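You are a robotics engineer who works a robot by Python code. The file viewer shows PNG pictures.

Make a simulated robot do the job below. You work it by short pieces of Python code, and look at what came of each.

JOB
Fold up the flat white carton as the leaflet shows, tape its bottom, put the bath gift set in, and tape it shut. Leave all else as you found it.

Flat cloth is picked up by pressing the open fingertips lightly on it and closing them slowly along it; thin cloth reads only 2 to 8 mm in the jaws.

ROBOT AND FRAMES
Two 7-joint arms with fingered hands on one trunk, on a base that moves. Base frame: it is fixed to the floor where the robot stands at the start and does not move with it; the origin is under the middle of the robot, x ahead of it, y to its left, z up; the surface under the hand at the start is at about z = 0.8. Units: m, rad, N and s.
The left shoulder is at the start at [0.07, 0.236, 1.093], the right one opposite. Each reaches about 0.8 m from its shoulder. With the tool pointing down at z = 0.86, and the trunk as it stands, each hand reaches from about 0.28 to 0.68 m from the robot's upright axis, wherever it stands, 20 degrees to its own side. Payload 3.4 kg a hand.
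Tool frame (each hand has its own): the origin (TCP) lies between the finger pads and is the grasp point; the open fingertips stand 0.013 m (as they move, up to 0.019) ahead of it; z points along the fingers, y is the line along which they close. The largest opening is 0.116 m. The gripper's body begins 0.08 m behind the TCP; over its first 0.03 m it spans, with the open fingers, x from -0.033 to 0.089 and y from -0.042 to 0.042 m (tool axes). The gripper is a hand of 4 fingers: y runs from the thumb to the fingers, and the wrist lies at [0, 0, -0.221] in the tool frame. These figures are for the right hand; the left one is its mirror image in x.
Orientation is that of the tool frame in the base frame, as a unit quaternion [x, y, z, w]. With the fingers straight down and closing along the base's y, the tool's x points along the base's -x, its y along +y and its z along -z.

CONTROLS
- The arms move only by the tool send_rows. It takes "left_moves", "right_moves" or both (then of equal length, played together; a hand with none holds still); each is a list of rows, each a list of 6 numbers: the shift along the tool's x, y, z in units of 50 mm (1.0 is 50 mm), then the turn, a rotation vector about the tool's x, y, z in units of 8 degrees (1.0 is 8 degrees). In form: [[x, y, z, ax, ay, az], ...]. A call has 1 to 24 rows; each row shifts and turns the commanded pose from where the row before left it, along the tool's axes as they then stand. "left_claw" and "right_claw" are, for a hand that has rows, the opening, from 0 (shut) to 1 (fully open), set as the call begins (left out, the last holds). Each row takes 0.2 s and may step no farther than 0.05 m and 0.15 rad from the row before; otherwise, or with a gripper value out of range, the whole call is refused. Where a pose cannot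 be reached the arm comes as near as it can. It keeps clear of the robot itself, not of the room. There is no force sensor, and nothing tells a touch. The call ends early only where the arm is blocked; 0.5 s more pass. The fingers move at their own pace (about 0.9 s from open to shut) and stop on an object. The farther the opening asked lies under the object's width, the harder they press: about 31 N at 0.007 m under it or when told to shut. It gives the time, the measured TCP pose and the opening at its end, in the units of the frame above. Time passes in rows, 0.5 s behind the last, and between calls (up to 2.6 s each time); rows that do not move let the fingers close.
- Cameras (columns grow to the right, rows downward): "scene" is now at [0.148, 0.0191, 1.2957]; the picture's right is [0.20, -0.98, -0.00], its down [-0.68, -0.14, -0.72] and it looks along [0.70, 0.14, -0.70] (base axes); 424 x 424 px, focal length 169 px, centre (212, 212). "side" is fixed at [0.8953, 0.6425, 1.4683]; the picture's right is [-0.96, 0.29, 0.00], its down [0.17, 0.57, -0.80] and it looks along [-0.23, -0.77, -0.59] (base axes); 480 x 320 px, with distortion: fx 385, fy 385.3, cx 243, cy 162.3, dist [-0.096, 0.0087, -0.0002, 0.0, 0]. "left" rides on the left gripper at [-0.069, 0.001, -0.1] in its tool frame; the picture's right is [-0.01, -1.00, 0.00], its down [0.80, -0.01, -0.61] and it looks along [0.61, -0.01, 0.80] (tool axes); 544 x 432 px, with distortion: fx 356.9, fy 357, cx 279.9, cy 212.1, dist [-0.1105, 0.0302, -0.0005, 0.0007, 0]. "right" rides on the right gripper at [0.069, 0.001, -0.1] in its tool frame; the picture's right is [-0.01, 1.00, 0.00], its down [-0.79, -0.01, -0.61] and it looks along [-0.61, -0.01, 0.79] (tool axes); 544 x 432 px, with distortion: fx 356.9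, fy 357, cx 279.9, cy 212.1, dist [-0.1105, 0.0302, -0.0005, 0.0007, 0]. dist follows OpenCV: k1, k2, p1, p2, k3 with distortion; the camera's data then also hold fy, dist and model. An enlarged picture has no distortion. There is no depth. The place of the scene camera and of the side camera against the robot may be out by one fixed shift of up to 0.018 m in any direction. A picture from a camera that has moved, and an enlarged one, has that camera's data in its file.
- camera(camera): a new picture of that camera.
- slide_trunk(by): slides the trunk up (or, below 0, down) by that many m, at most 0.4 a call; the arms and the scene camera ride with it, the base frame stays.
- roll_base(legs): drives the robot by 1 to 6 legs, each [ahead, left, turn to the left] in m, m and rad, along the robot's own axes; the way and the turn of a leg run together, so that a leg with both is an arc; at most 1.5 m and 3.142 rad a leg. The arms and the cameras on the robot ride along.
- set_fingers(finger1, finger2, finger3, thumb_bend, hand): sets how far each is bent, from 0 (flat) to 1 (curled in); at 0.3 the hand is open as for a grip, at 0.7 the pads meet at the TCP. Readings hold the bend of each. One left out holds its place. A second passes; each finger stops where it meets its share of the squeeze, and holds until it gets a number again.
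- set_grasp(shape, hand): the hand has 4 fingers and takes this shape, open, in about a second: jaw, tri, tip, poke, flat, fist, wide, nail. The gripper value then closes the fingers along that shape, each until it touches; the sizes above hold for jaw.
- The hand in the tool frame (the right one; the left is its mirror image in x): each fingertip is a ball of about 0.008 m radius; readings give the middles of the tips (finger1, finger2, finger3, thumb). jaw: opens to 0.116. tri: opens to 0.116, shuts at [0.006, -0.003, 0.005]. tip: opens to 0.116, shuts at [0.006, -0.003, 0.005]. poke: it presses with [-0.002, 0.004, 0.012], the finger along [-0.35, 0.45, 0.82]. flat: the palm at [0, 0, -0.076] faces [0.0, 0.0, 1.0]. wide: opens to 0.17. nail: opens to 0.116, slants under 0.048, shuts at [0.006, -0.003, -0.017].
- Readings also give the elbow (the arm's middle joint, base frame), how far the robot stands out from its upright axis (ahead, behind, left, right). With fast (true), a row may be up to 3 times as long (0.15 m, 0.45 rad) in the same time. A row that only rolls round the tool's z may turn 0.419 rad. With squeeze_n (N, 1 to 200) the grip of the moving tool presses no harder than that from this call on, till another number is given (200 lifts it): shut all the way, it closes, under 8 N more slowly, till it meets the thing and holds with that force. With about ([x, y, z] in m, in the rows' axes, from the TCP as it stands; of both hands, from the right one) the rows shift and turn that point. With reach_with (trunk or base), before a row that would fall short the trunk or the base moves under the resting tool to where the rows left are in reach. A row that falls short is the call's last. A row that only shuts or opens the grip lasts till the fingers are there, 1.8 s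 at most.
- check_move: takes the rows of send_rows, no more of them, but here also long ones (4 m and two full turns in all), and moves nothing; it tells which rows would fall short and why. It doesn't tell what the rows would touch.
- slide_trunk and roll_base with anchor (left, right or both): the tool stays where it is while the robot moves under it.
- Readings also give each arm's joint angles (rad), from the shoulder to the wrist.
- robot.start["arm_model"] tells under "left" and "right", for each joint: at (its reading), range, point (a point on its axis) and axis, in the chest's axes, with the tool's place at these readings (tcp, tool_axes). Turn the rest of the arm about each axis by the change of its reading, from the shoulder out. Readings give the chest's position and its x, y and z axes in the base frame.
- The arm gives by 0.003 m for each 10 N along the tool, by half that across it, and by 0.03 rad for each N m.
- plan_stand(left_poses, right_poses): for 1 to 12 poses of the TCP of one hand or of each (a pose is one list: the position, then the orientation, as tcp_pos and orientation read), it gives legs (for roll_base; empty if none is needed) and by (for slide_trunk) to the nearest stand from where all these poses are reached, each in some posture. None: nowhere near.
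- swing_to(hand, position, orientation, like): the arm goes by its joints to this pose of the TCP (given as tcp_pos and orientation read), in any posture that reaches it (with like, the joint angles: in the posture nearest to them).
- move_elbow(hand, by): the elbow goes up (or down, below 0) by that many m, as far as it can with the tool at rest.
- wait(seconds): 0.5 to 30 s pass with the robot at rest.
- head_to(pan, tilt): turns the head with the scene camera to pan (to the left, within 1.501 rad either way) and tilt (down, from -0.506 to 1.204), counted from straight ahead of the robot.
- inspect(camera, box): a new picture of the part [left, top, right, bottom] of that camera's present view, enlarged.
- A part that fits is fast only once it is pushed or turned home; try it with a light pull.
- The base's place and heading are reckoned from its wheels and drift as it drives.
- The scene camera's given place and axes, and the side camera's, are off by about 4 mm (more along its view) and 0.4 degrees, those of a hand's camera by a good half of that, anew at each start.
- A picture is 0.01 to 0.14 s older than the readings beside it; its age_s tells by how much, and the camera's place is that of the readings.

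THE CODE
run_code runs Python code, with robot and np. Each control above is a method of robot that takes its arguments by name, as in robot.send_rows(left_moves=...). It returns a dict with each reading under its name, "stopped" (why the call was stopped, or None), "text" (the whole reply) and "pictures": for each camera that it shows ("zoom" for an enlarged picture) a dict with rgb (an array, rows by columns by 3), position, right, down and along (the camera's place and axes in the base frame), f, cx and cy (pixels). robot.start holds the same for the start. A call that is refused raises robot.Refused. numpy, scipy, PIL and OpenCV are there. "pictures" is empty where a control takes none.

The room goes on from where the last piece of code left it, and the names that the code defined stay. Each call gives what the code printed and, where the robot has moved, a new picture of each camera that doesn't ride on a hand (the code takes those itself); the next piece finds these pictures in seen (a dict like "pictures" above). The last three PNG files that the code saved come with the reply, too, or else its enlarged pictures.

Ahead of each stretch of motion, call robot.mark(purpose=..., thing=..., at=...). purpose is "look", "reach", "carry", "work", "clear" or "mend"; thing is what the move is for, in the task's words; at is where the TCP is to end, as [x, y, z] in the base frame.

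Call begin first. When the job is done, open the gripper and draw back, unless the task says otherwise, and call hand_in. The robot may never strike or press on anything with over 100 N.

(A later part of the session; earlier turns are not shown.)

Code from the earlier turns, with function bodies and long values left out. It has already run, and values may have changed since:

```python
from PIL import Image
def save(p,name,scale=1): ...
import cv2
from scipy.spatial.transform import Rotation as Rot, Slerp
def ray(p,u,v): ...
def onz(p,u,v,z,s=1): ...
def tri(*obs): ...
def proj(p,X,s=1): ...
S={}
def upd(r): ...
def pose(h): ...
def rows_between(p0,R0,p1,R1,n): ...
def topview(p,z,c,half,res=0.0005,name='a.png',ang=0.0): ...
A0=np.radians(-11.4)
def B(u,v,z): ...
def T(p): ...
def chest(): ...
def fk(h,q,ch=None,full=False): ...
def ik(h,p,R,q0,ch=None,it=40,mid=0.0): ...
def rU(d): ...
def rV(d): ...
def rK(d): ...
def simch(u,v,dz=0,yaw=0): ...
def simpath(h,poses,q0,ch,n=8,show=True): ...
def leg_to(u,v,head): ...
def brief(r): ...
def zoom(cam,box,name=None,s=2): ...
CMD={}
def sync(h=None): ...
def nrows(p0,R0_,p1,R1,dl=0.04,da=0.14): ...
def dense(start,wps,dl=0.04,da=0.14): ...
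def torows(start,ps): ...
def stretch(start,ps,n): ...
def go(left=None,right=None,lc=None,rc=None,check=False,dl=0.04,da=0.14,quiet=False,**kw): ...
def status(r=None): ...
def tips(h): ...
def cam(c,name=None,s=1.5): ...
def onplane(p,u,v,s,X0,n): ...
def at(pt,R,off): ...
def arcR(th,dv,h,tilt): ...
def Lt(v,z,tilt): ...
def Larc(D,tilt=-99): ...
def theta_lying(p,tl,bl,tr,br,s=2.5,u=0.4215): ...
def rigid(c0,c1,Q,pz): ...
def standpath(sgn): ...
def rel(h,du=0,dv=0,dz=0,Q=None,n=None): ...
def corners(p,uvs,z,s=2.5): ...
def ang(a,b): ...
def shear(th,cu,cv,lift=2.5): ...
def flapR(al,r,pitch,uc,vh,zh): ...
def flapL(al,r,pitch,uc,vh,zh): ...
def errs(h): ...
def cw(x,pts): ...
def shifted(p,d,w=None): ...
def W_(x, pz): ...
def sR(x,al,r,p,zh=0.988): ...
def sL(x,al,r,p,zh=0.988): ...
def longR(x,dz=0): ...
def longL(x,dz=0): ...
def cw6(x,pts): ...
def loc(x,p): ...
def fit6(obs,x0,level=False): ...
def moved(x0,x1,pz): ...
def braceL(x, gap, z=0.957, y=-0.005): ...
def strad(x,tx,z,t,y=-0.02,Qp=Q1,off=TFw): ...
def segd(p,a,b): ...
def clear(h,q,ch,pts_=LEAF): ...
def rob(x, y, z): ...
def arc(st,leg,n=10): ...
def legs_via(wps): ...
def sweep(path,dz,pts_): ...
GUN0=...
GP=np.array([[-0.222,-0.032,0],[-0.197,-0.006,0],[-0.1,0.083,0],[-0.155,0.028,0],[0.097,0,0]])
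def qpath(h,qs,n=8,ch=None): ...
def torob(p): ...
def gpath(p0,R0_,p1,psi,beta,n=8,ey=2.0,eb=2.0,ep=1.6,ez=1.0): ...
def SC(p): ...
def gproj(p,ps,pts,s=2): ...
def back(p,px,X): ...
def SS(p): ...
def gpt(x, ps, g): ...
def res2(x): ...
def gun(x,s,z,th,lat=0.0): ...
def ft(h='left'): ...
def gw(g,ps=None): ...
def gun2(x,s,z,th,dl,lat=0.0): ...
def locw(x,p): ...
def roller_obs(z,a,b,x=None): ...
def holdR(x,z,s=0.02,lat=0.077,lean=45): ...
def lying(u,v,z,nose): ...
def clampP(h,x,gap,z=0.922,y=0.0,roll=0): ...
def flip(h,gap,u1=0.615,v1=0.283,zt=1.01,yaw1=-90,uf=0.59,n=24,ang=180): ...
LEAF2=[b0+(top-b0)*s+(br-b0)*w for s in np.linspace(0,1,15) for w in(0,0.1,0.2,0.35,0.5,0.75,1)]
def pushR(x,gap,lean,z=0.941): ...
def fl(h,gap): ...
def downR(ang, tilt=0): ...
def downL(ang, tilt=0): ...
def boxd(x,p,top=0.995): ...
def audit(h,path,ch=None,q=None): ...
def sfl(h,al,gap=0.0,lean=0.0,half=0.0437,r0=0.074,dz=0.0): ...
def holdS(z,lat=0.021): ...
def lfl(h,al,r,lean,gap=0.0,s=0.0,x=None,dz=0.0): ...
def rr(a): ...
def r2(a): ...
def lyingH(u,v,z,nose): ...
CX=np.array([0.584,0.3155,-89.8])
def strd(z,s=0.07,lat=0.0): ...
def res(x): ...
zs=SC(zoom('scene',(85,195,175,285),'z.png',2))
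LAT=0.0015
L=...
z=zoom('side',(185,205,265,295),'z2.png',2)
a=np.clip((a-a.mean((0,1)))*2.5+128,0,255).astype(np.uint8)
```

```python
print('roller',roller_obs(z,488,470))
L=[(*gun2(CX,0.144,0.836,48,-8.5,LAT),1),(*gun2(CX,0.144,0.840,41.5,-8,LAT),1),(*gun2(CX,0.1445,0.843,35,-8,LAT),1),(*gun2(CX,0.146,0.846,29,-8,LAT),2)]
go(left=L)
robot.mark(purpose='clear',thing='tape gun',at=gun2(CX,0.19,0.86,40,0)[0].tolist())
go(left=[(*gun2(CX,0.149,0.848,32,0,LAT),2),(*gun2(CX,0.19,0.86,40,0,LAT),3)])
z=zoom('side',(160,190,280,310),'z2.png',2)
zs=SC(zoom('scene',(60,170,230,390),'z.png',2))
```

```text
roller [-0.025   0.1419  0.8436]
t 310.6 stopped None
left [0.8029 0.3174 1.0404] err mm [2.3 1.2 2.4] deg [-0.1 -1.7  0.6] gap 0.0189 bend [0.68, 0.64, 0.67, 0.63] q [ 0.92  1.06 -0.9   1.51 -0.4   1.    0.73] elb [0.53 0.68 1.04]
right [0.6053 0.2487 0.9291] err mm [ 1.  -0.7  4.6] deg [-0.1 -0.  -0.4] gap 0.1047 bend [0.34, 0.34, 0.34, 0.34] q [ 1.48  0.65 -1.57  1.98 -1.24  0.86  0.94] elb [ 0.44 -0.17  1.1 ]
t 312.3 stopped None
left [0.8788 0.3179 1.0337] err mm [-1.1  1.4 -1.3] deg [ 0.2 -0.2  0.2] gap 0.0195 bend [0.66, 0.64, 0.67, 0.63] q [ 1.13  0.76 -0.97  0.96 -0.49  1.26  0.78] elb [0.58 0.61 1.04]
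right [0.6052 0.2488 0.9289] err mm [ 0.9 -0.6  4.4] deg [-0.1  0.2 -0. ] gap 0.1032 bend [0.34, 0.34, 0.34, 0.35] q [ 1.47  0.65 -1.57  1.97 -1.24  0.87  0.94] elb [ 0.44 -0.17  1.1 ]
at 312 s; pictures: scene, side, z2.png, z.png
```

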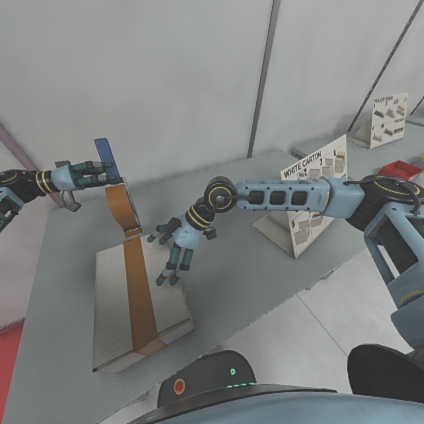

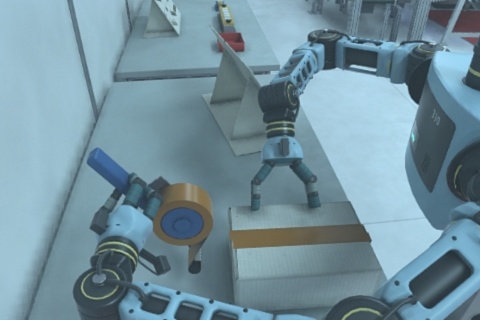

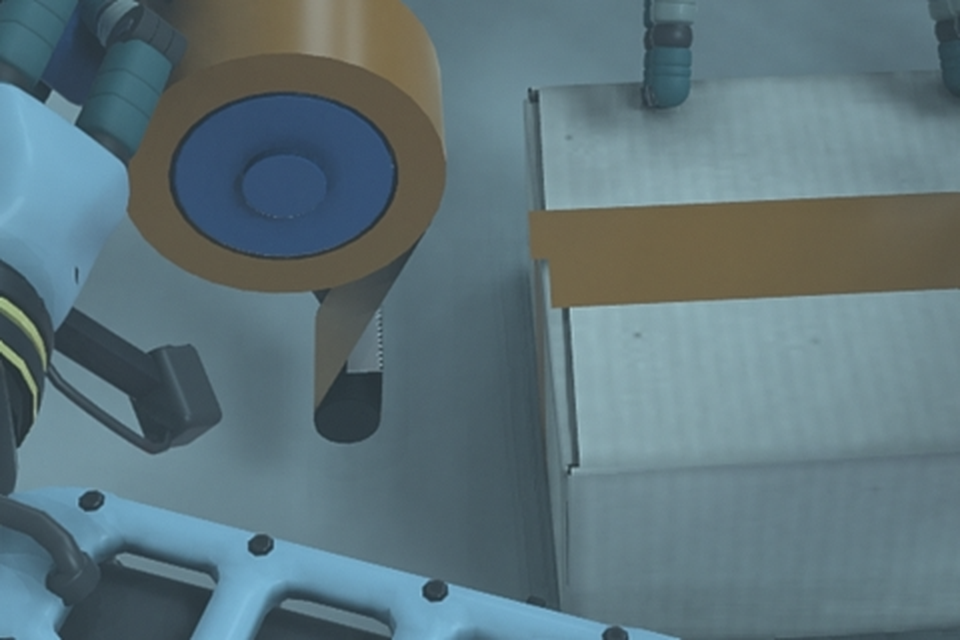

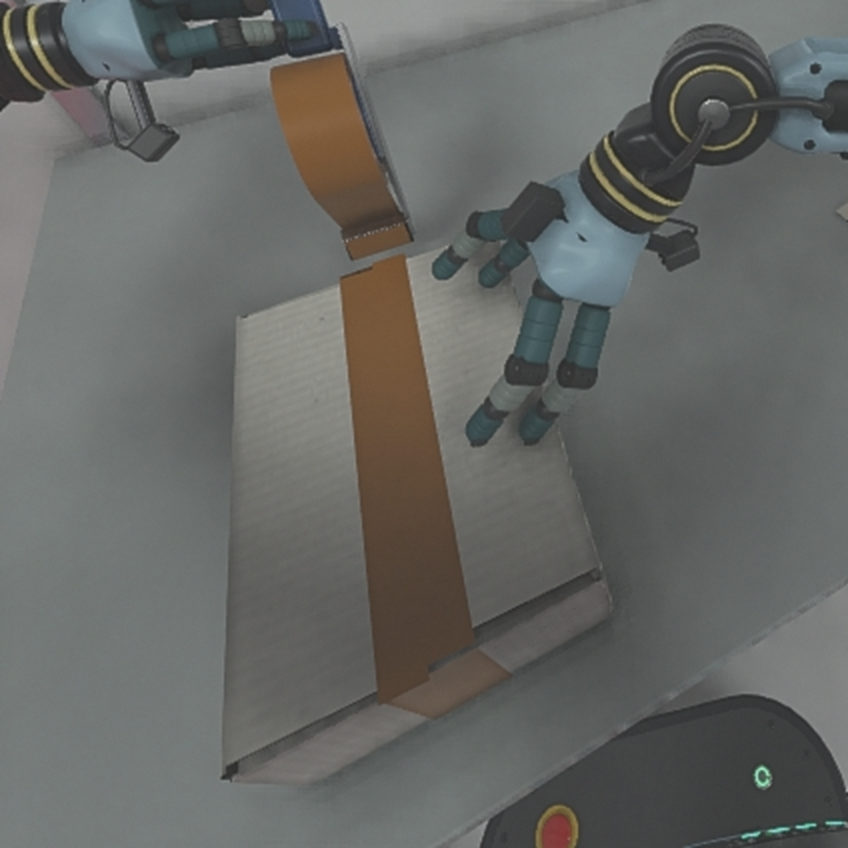

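```python
ims=[np.asarray(zoom('side',(195,215,265,305))['rgb']).astype(float) for i in range(6)]
z=zoom('side',(195,215,265,305))
a=np.mean(ims,0)
pp=proj(SS(z),cw(CX,[(-0.024,0.131,0.901),(0.024,0.132,0.901),(-0.024,0.131,0.85),(0.024,0.132,0.85),(-0.024,0.131,0.8)]),1);print(pp)
x0=int(pp[0,0])-25
c=a[40:310,x0:x0+45]
rb=(c[...,0]-c[...,2]);rb=np.clip((rb+25)*5,0,255)
c2=np.clip((c-c.mean((0,1)))*2.5+128,0,255)
out=np.hstack([cv2.resize(c2.astype(np.uint8),None,fx=12,fy=3,interpolation=cv2.INTER_CUBIC),cv2.resize(np.dstack([rb]*3).astype(np.uint8),None,fx=12,fy=3,interpolation=cv2.INTER_CUBIC)])
Image.fromarray(out).save('a.png');print((pp-[x0,40])*[12,3])
```

```text
[[245.5291 126.9596]
 [238.0975  59.6014]
 [245.7653 189.0299]
 [238.6137 121.2312]
 [245.9787 245.0992]]
[[306.349  260.8789]
 [217.1697  58.8043]
 [309.1838 447.0897]
 [223.364  243.6935]
 [311.7445 615.2975]]
at 312 s; pictures: a.png
```

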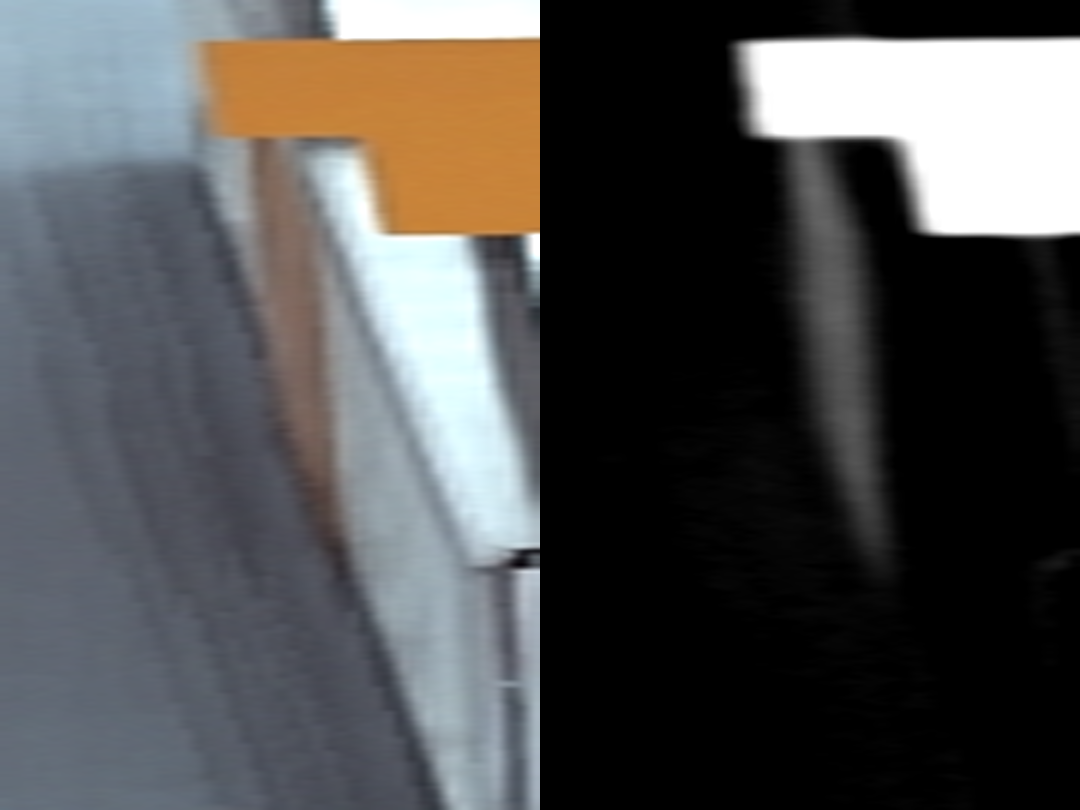

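```python
hd=np.degrees(S['robot x, y, heading'][2]-A0)
p0,R0c=CMD['left'];p1=rob(0.45,0.38,1.0);nose1=hd-30
Rh=downL(90)*Rot.from_rotvec([0,np.pi/2,0]);dR=(Rh.inv()*R0c).as_rotvec();print(np.degrees(dR),T(p1))
L=[]
for t in np.linspace(0,1,25)[1:]:
    be=90*(1-t)**1.5;ps_=(nose1-90)*t**1.35
    R=rK(ps_)*downL(90)*Rot.from_rotvec([0,np.radians(be),0])*Rot.from_rotvec(dR*max(0,1-t/0.4))
    p=p0+(p1-p0)*np.sin(t*np.pi/2);p[2]=p0[2]+(p1[2]-p0[2])*t+0.035*np.sin(np.pi*min(1,t*1.6))
    L.append((p,R))
for p,R in L[1::2]:
    g=p+R.apply(GP);print(np.round(T(p),2),'umax %.2f zmin %.2f carton %.3f'%(max(T(x)[0] for x in g),g[:,2].min(),min(boxd(CX,x,0.907) for x in g)))
simpath('left',L[3::4],S['left_joint angles'],chest(),n=4)
Rr=[rel('right',dz=0.015,n=2),rel('right',dv=-0.04,dz=0.06,n=2),(rob(0.35,-0.17,1.03),rK(hd)*rU(25)*downR(-90),8)]
audit('right',Rr)
go(left=L,right=Rr,check=True,dl=0.048,da=0.149)
```

```text
[  0.8626  -2.5645 -40.7974] [0.7498 0.5383 1.    ]
[0.86 0.35 1.05] umax 0.91 zmin 0.85 carton 0.048
[0.85 0.37 1.06] umax 0.88 zmin 0.86 carton 0.068
[0.83 0.4  1.06] umax 0.85 zmin 0.87 carton 0.115
[0.81 0.43 1.06] umax 0.89 zmin 0.89 carton 0.151
[0.8  0.45 1.05] umax 0.94 zmin 0.91 carton 0.187
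[0.79 0.47 1.04] umax 0.96 zmin 0.92 carton 0.183
[0.78 0.49 1.02] umax 0.97 zmin 0.93 carton 0.161
[0.77 0.51 1.01] umax 0.98 zmin 0.95 carton 0.155
[0.76 0.52 1.01] umax 0.98 zmin 0.97 carton 0.165
[0.75 0.53 1.01] umax 0.96 zmin 0.98 carton 0.181
[0.75 0.54 1.  ] umax 0.93 zmin 0.99 carton 0.200
[0.75 0.54 1.  ] umax 0.89 zmin 1.00 carton 0.194
left [0.8463 0.3738 1.0552] q [ 1.38  0.79 -1.07  0.86 -0.75  1.63  0.59] err 0.000 elbow [0.59 0.61 1.1 ]
left [0.8149 0.4273 1.0582] q [ 1.76  0.72 -1.64  0.66 -0.68  1.93 -0.02] err 0.000 elbow [0.6  0.59 1.16]
left [0.7879 0.4733 1.0381] q [ 2.08  0.7  -2.26  0.87 -0.61  1.9  -0.58] err 0.000 elbow [0.58 0.6  1.21]
left [0.7672 0.5085 1.0117] q [ 2.23  0.86 -2.29  1.28 -0.93  1.75 -0.85] err 0.000 elbow [0.55 0.64 1.22]
left [0.7542 0.5307 1.0058] q [ 2.33  1.06 -2.25  1.59 -1.19  1.68 -1.18] err 0.000 elbow [0.52 0.68 1.21]
left [0.7498 0.5383 1.    ] q [ 2.35  1.2  -2.21  1.73 -1.3   1.63 -1.65] err 0.000 elbow [0.5  0.7  1.19]
right [(np.float64(0.0), 0.149, 0.0), (np.float64(0.0), 0.152, 0.0), (np.float64(0.157), 0.167, 0.0)] [ 1.8   1.31 -1.42  2.25 -1.04  1.46  0.99]
30 rows: every row is in reach
left fingertips at the last pose, as now bent (base frame): [[0.864, 0.374, 0.996], [0.844, 0.406, 0.996], [0.819, 0.388, 0.997], [0.838, 0.356, 0.996]]
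right fingertips at the last pose, as now bent (base frame): [[0.464, -0.072, 1.017], [0.478, -0.04, 1.033], [0.588, -0.09, 1.033], [0.574, -0.122, 1.018]]
at 312 s; pictures: scene, side
```

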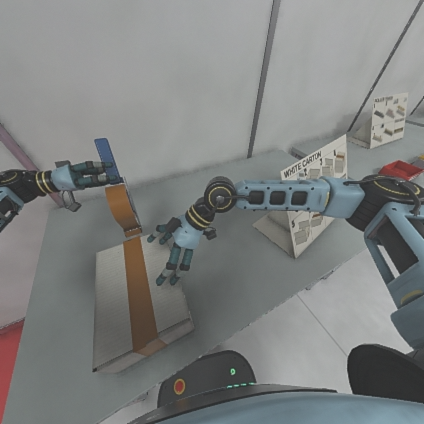

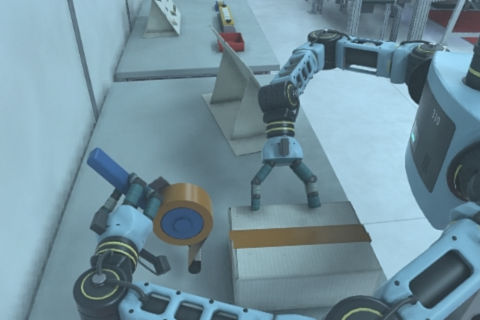

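```python
robot.mark(purpose='carry',thing='tape gun',at=[0.90,-0.41,0.833])
r=go(left=L,right=Rr,dl=0.048,da=0.149)
pl=cam('left','l.png',1.5)
zs=SC(zoom('scene',(60,200,230,390),'z.png',2))
legs,path=legs_via([(0.265,-0.07,-58)]);print(legs)
CP4=np.vstack([cw(CX,[(sx*0.093,y,0.907) for y in np.linspace(-0.134,0.134,7)]) for sx in(1,0,-1)])
print(sweep(path,0,CP4),sweep(path,0,LEAF2))
gr=[torob(x) for x in pose('left')[0]+pose('left')[1].apply(GP)]
for x,y,h in path[1::2]:
    g=[np.array([x+a*np.cos(h)-b*np.sin(h),y+a*np.sin(h)+b*np.cos(h),c]) for a,b,c in gr]
    print('umax %.2f leaf %.2f'%(max(T(q)[0] for q in g),min(np.linalg.norm(q-l) for q in g for l in LEAF2)))
```

```text
t 320.3 stopped None
left [0.7498 0.5396 0.9995] err mm [ 0.1  1.3 -0.5] deg [0.3 0.  0.1] gap 0.0186 bend [0.65, 0.64, 0.66, 0.63] q [ 1.94  1.27 -1.7   1.74 -1.43  1.77 -1.61] elb [0.5  0.71 1.16]
right [0.5324 0.0228 1.031 ] err mm [ 1.8 -1.2  1. ] deg [ 0.1  0.1 -0. ] gap 0.1049 bend [0.34, 0.34, 0.34, 0.34] q [ 1.74  1.31 -1.35  2.25 -1.05  1.47  1.  ] elb [ 0.28 -0.25  1.14]
[[0.23236795477998085, -0.25950184192266723, -0.7892585008840649]]
{'left': np.float64(0.127), 'right': np.float64(0.285)} {'left': np.float64(0.136), 'right': np.float64(0.11)}
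umax 0.94 leaf 0.43
umax 0.98 leaf 0.33
umax 0.98 leaf 0.26
umax 0.96 leaf 0.19
umax 0.91 leaf 0.09
at 320 s; pictures: scene, side, l.png, z.png
```

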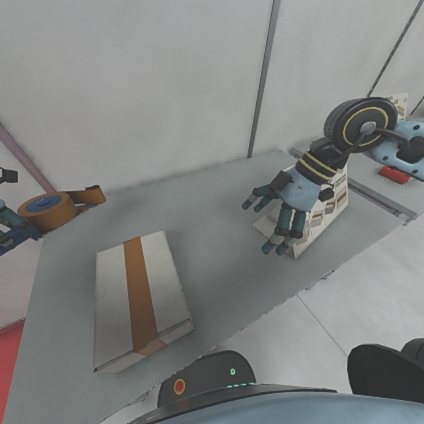

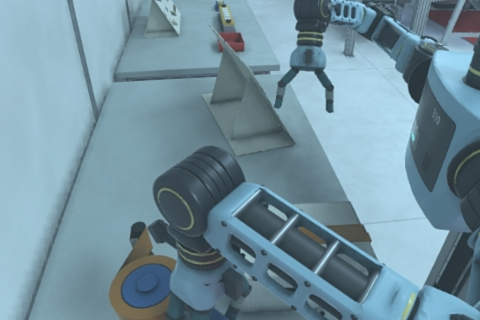

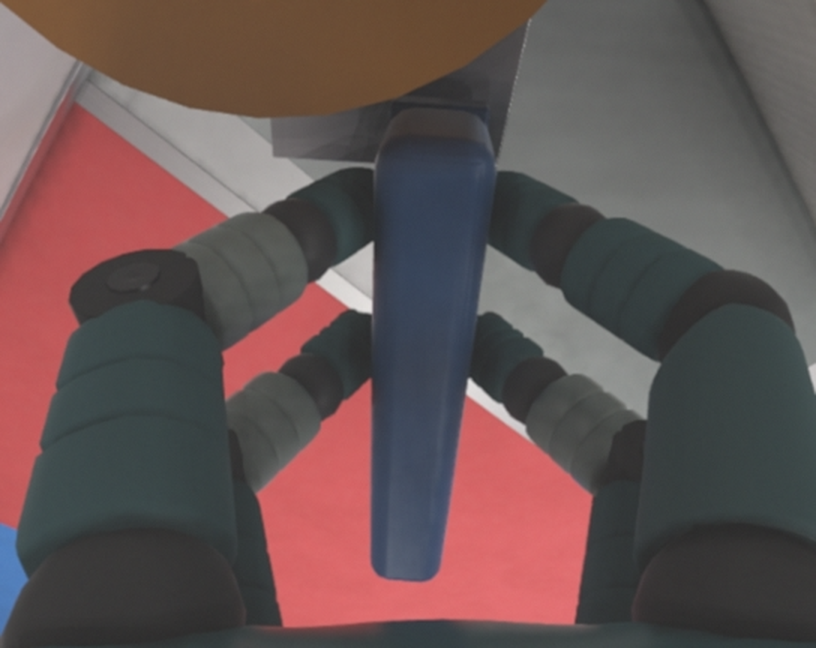

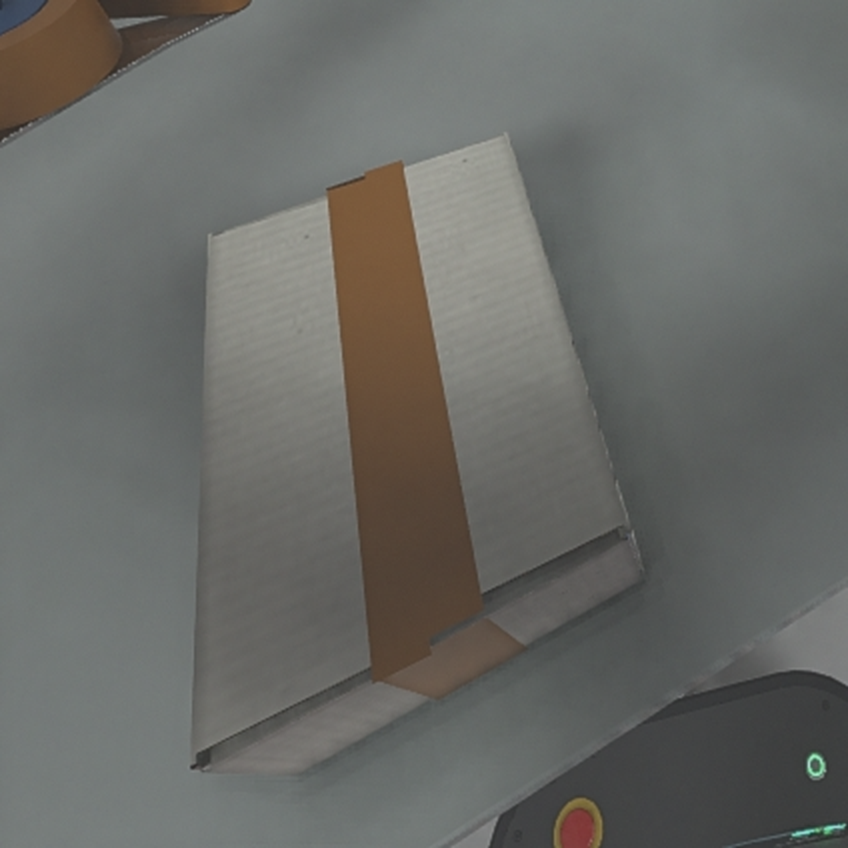

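```python
legs,path=legs_via([(0.262,-0.07,-52)])
print(sweep(path,0,CP4),sweep(path,0,LEAF2))
r=upd(robot.roll_base(legs=legs));sync();brief(r)
# the gun's first place, through the side camera's fit of the present reckoning
r0=onz(SS(GUN0['zgs']),541,96,0.857,2);c0=onz(SS(GUN0['zgs']),416,230,0.857,2);e0=onz(SS(GUN0['zgs']),537,490,0.844,2);s0=onz(SS(GUN0['zgs']),503,314,0.844,2)
print('roller',r0,'roll',c0,'handle',s0,e0)
print(GUN0['pose'][0])
z=zoom('side',(80,40,260,200),'z2.png',2)
print(np.round(proj(SS(z),[gw((0,0,-0.025)),gw((0.109,0.06,-0.029))]+[B(*t) for t in tips('left')],2)))
```

```text
{'left': np.float64(0.127), 'right': np.float64(0.282)} {'left': np.float64(0.164), 'right': np.float64(0.109)}
t 323.3 stopped None
left [ 0.8352 -0.1848  0.9987] gap 0.0182 q [1.943, 1.269, -1.702, 1.742, -1.429, 1.773, -1.614] elbow [0.75 0.1  1.16]
right [ 0.3415 -0.4517  1.03  ] gap 0.1049 q [1.742, 1.316, -1.351, 2.251, -1.049, 1.47, 1.004] elbow [-0.03 -0.51  1.14]
base [ 0.2607 -0.0687] -51.2 chest z 1.1219
roller [ 0.8606 -0.5679  0.857 ] roll [ 0.9182 -0.4626  0.857 ] handle [ 0.8902 -0.4109  0.844 ] [ 0.8881 -0.2844  0.844 ]
[ 0.8932 -0.3994  0.8306]
[[528.  50.]
 [460.  93.]
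 [489. 172.]
 [491. 193.]
 [534. 189.]
 [532. 167.]]
at 323 s; pictures: scene, side, z2.png
```

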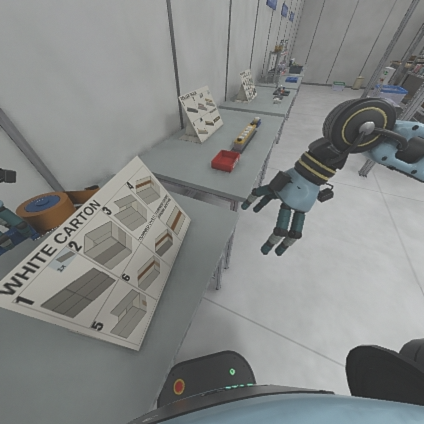

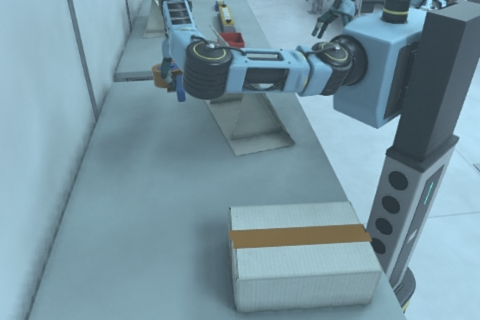

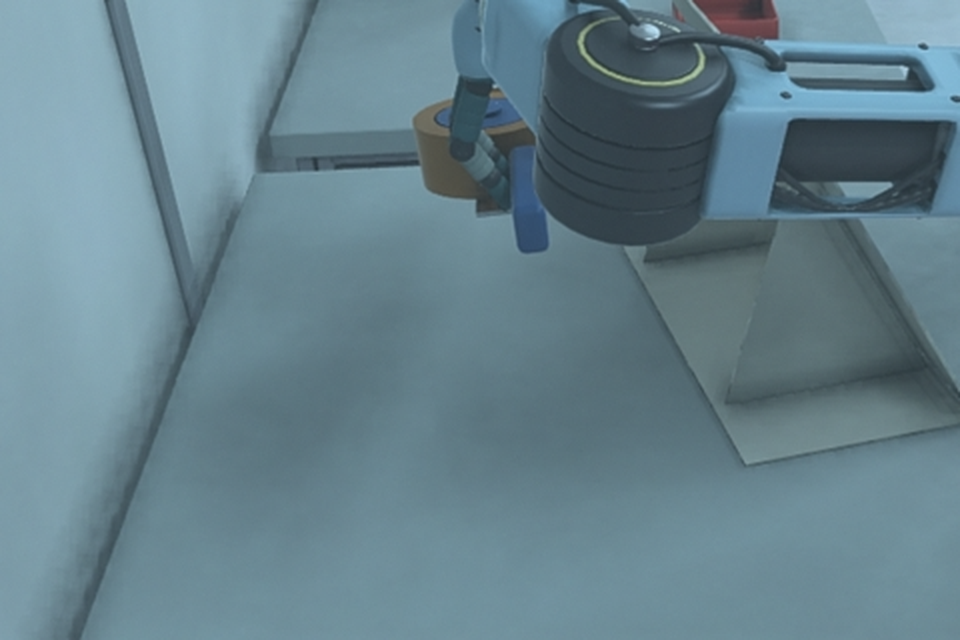

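```python
nose0=np.degrees(-np.pi/2-A0)+1.0
pT=T([0.892,-0.388,0.834])
GH=lying(pT[0],pT[1],0.834,nose0+2.0)
L=[(GH[0]+B(-0.03,0.005,0.09),GH[1]),(GH[0]+[0,0,0.018],GH[1],3)]
audit('left',L+[GH])
go(left=L)
z=zoom('side',(100,85,180,165),'z2.png',2)
a=0.5*np.asarray(z['rgb']).astype(float)+0.5*np.asarray(GUN0['zgs']['rgb']).astype(float)
Image.fromarray(cv2.resize(a.astype(np.uint8),None,fx=2,fy=2,interpolation=cv2.INTER_CUBIC)).save('a.png')
```

```text
left [(np.float64(0.433), 0.176, 0.0), (np.float64(0.448), 0.157, 0.0), (np.float64(0.448), 0.154, 0.0)] [ 1.58  1.02 -1.82  1.1  -1.42  1.33 -1.93]
t 325.1 stopped None
left [ 0.9496 -0.2041  0.8531] err mm [-1.5 -0.1  1.1] deg [-0.1  0.1  0. ] gap 0.0181 bend [0.65, 0.65, 0.66, 0.64] q [ 1.6   1.06 -1.77  1.14 -1.45  1.39 -1.91] elb [0.76 0.04 1.12]
right [ 0.3416 -0.452   1.0299] err mm [ 0.1 -0.3 -0.1] deg [0. 0. 0.] gap 0.1049 bend [0.34, 0.34, 0.34, 0.34] q [ 1.74  1.32 -1.35  2.25 -1.05  1.47  1.  ] elb [-0.03 -0.51  1.14]
at 325 s; pictures: scene, side, z2.png, a.png
```

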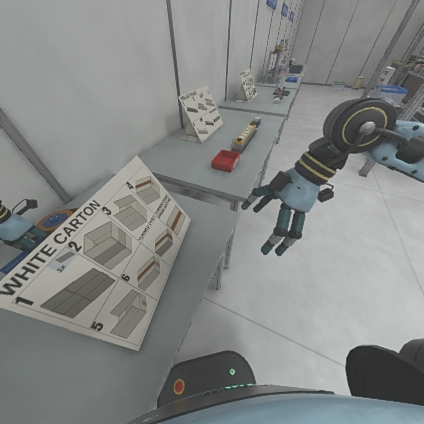

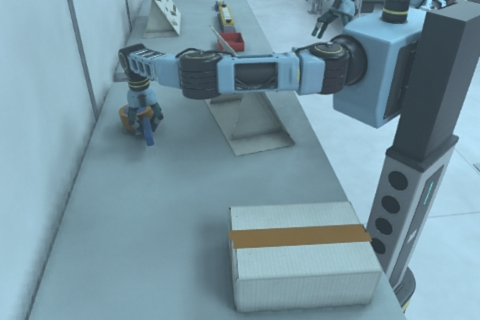

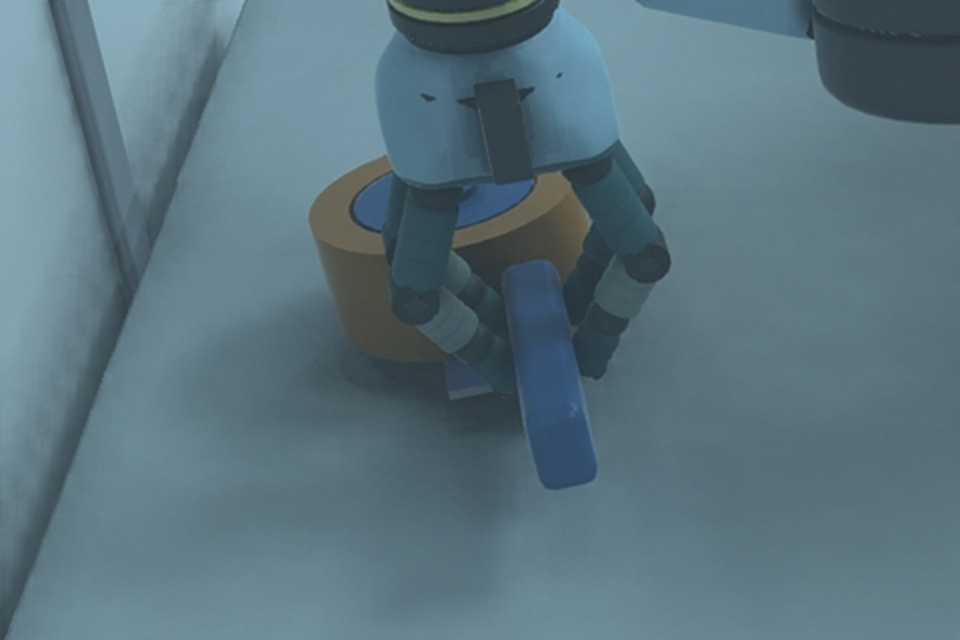

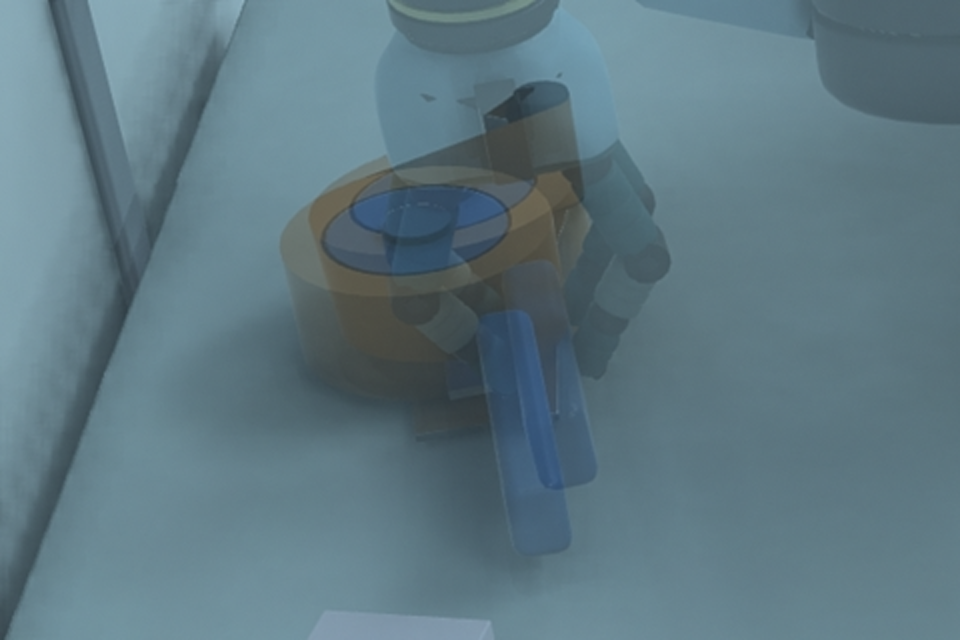

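```python
GHf=(GH[0]+[0.0125,0.002,0],GH[1])
go(left=[(GHf[0]+[0,0,0.015],GHf[1],1),(*GHf,2)],quiet=True)
robot.mark(purpose='clear',thing='tape gun',at=B(0.86,-0.12,1.03).tolist())
go(left=[(*GHf,1)],lc=0.45,quiet=True)
L=[(GHf[0]+[0,0,0.07],GHf[1],2),(B(0.86,-0.12,1.03),rV(-8)*GHf[1],4)]
audit('left',L)
go(left=L,lc=0.7)
z=zoom('side',(100,85,180,165),'z2.png',2)
a=0.5*np.asarray(z['rgb']).astype(float)+0.5*np.asarray(GUN0['zgs']['rgb']).astype(float)
Image.fromarray(cv2.resize(a.astype(np.uint8),None,fx=2,fy=2,interpolation=cv2.INTER_CUBIC)).save('a.png')
zc=zoom('side',(210,180,410,320),'z.png',2)
```

```text
left [(np.float64(0.448), 0.157, 0.0), (np.float64(0.343), 0.198, 0.0)] [ 2.01  1.48 -1.64  1.85 -1.54  1.84 -1.63]
t 329.2 stopped None
left [ 0.8601 -0.1213  1.0311] err mm [ 0.1 -1.3  1.1] deg [-0.1 -0.2  0.2] gap 0.0816 bend [0.42, 0.42, 0.42, 0.42] q [ 2.04  1.48 -1.65  1.85 -1.53  1.84 -1.62] elb [0.73 0.15 1.14]
right [ 0.3407 -0.4524  1.0296] err mm [-0.8 -0.7 -0.4] deg [0.1 0.  0. ] gap 0.1049 bend [0.34, 0.34, 0.34, 0.34] q [ 1.74  1.31 -1.35  2.24 -1.04  1.48  1.  ] elb [-0.03 -0.5   1.14]
at 329 s; pictures: scene, side, z2.png, a.png, z.png
```

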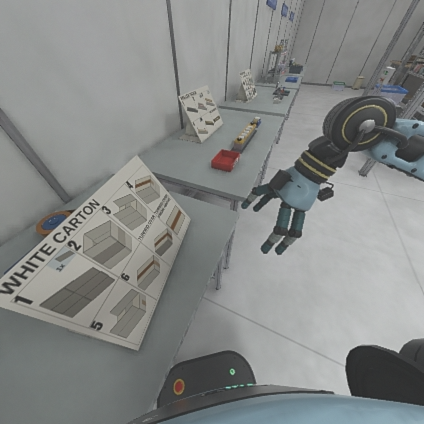

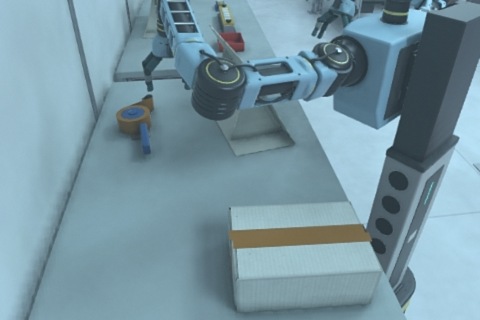

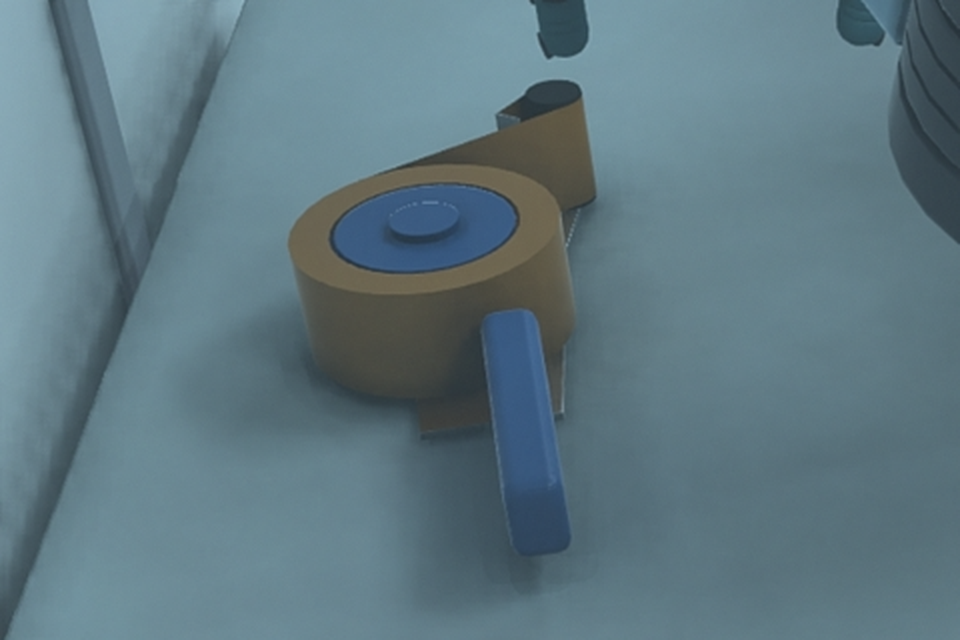

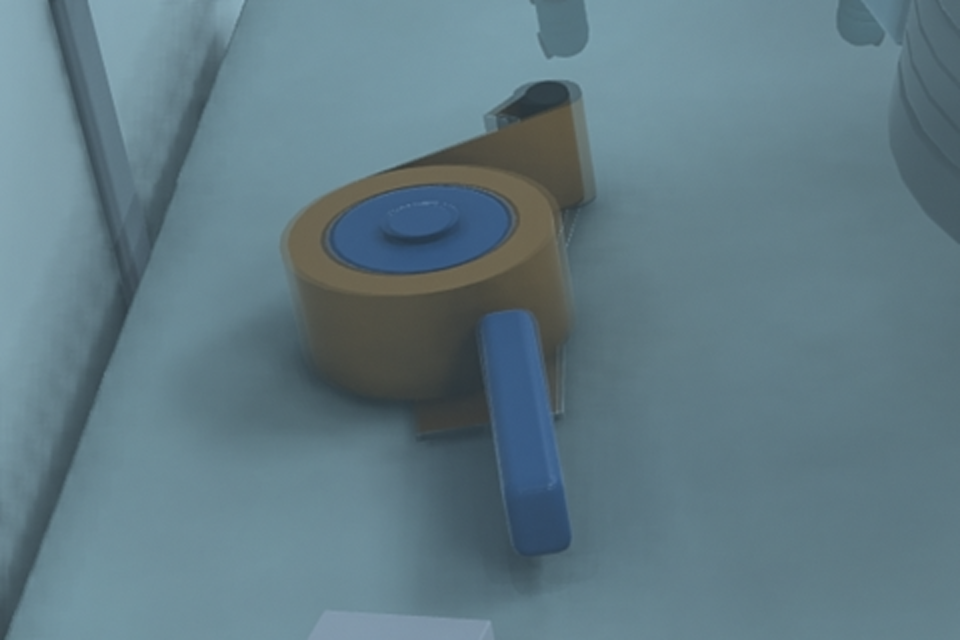

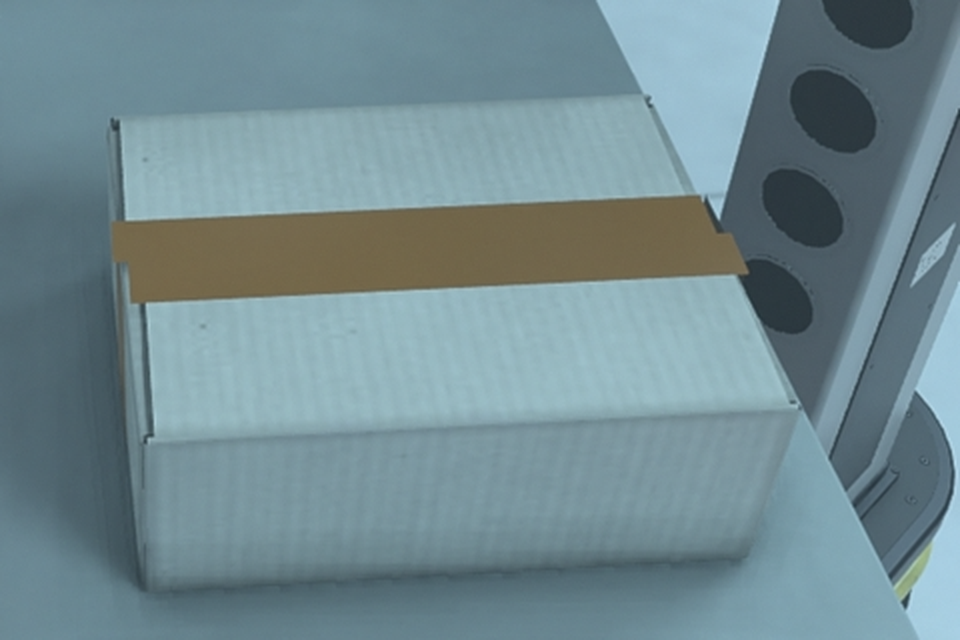

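Request:
hand_in()

```text
Handed in.
```

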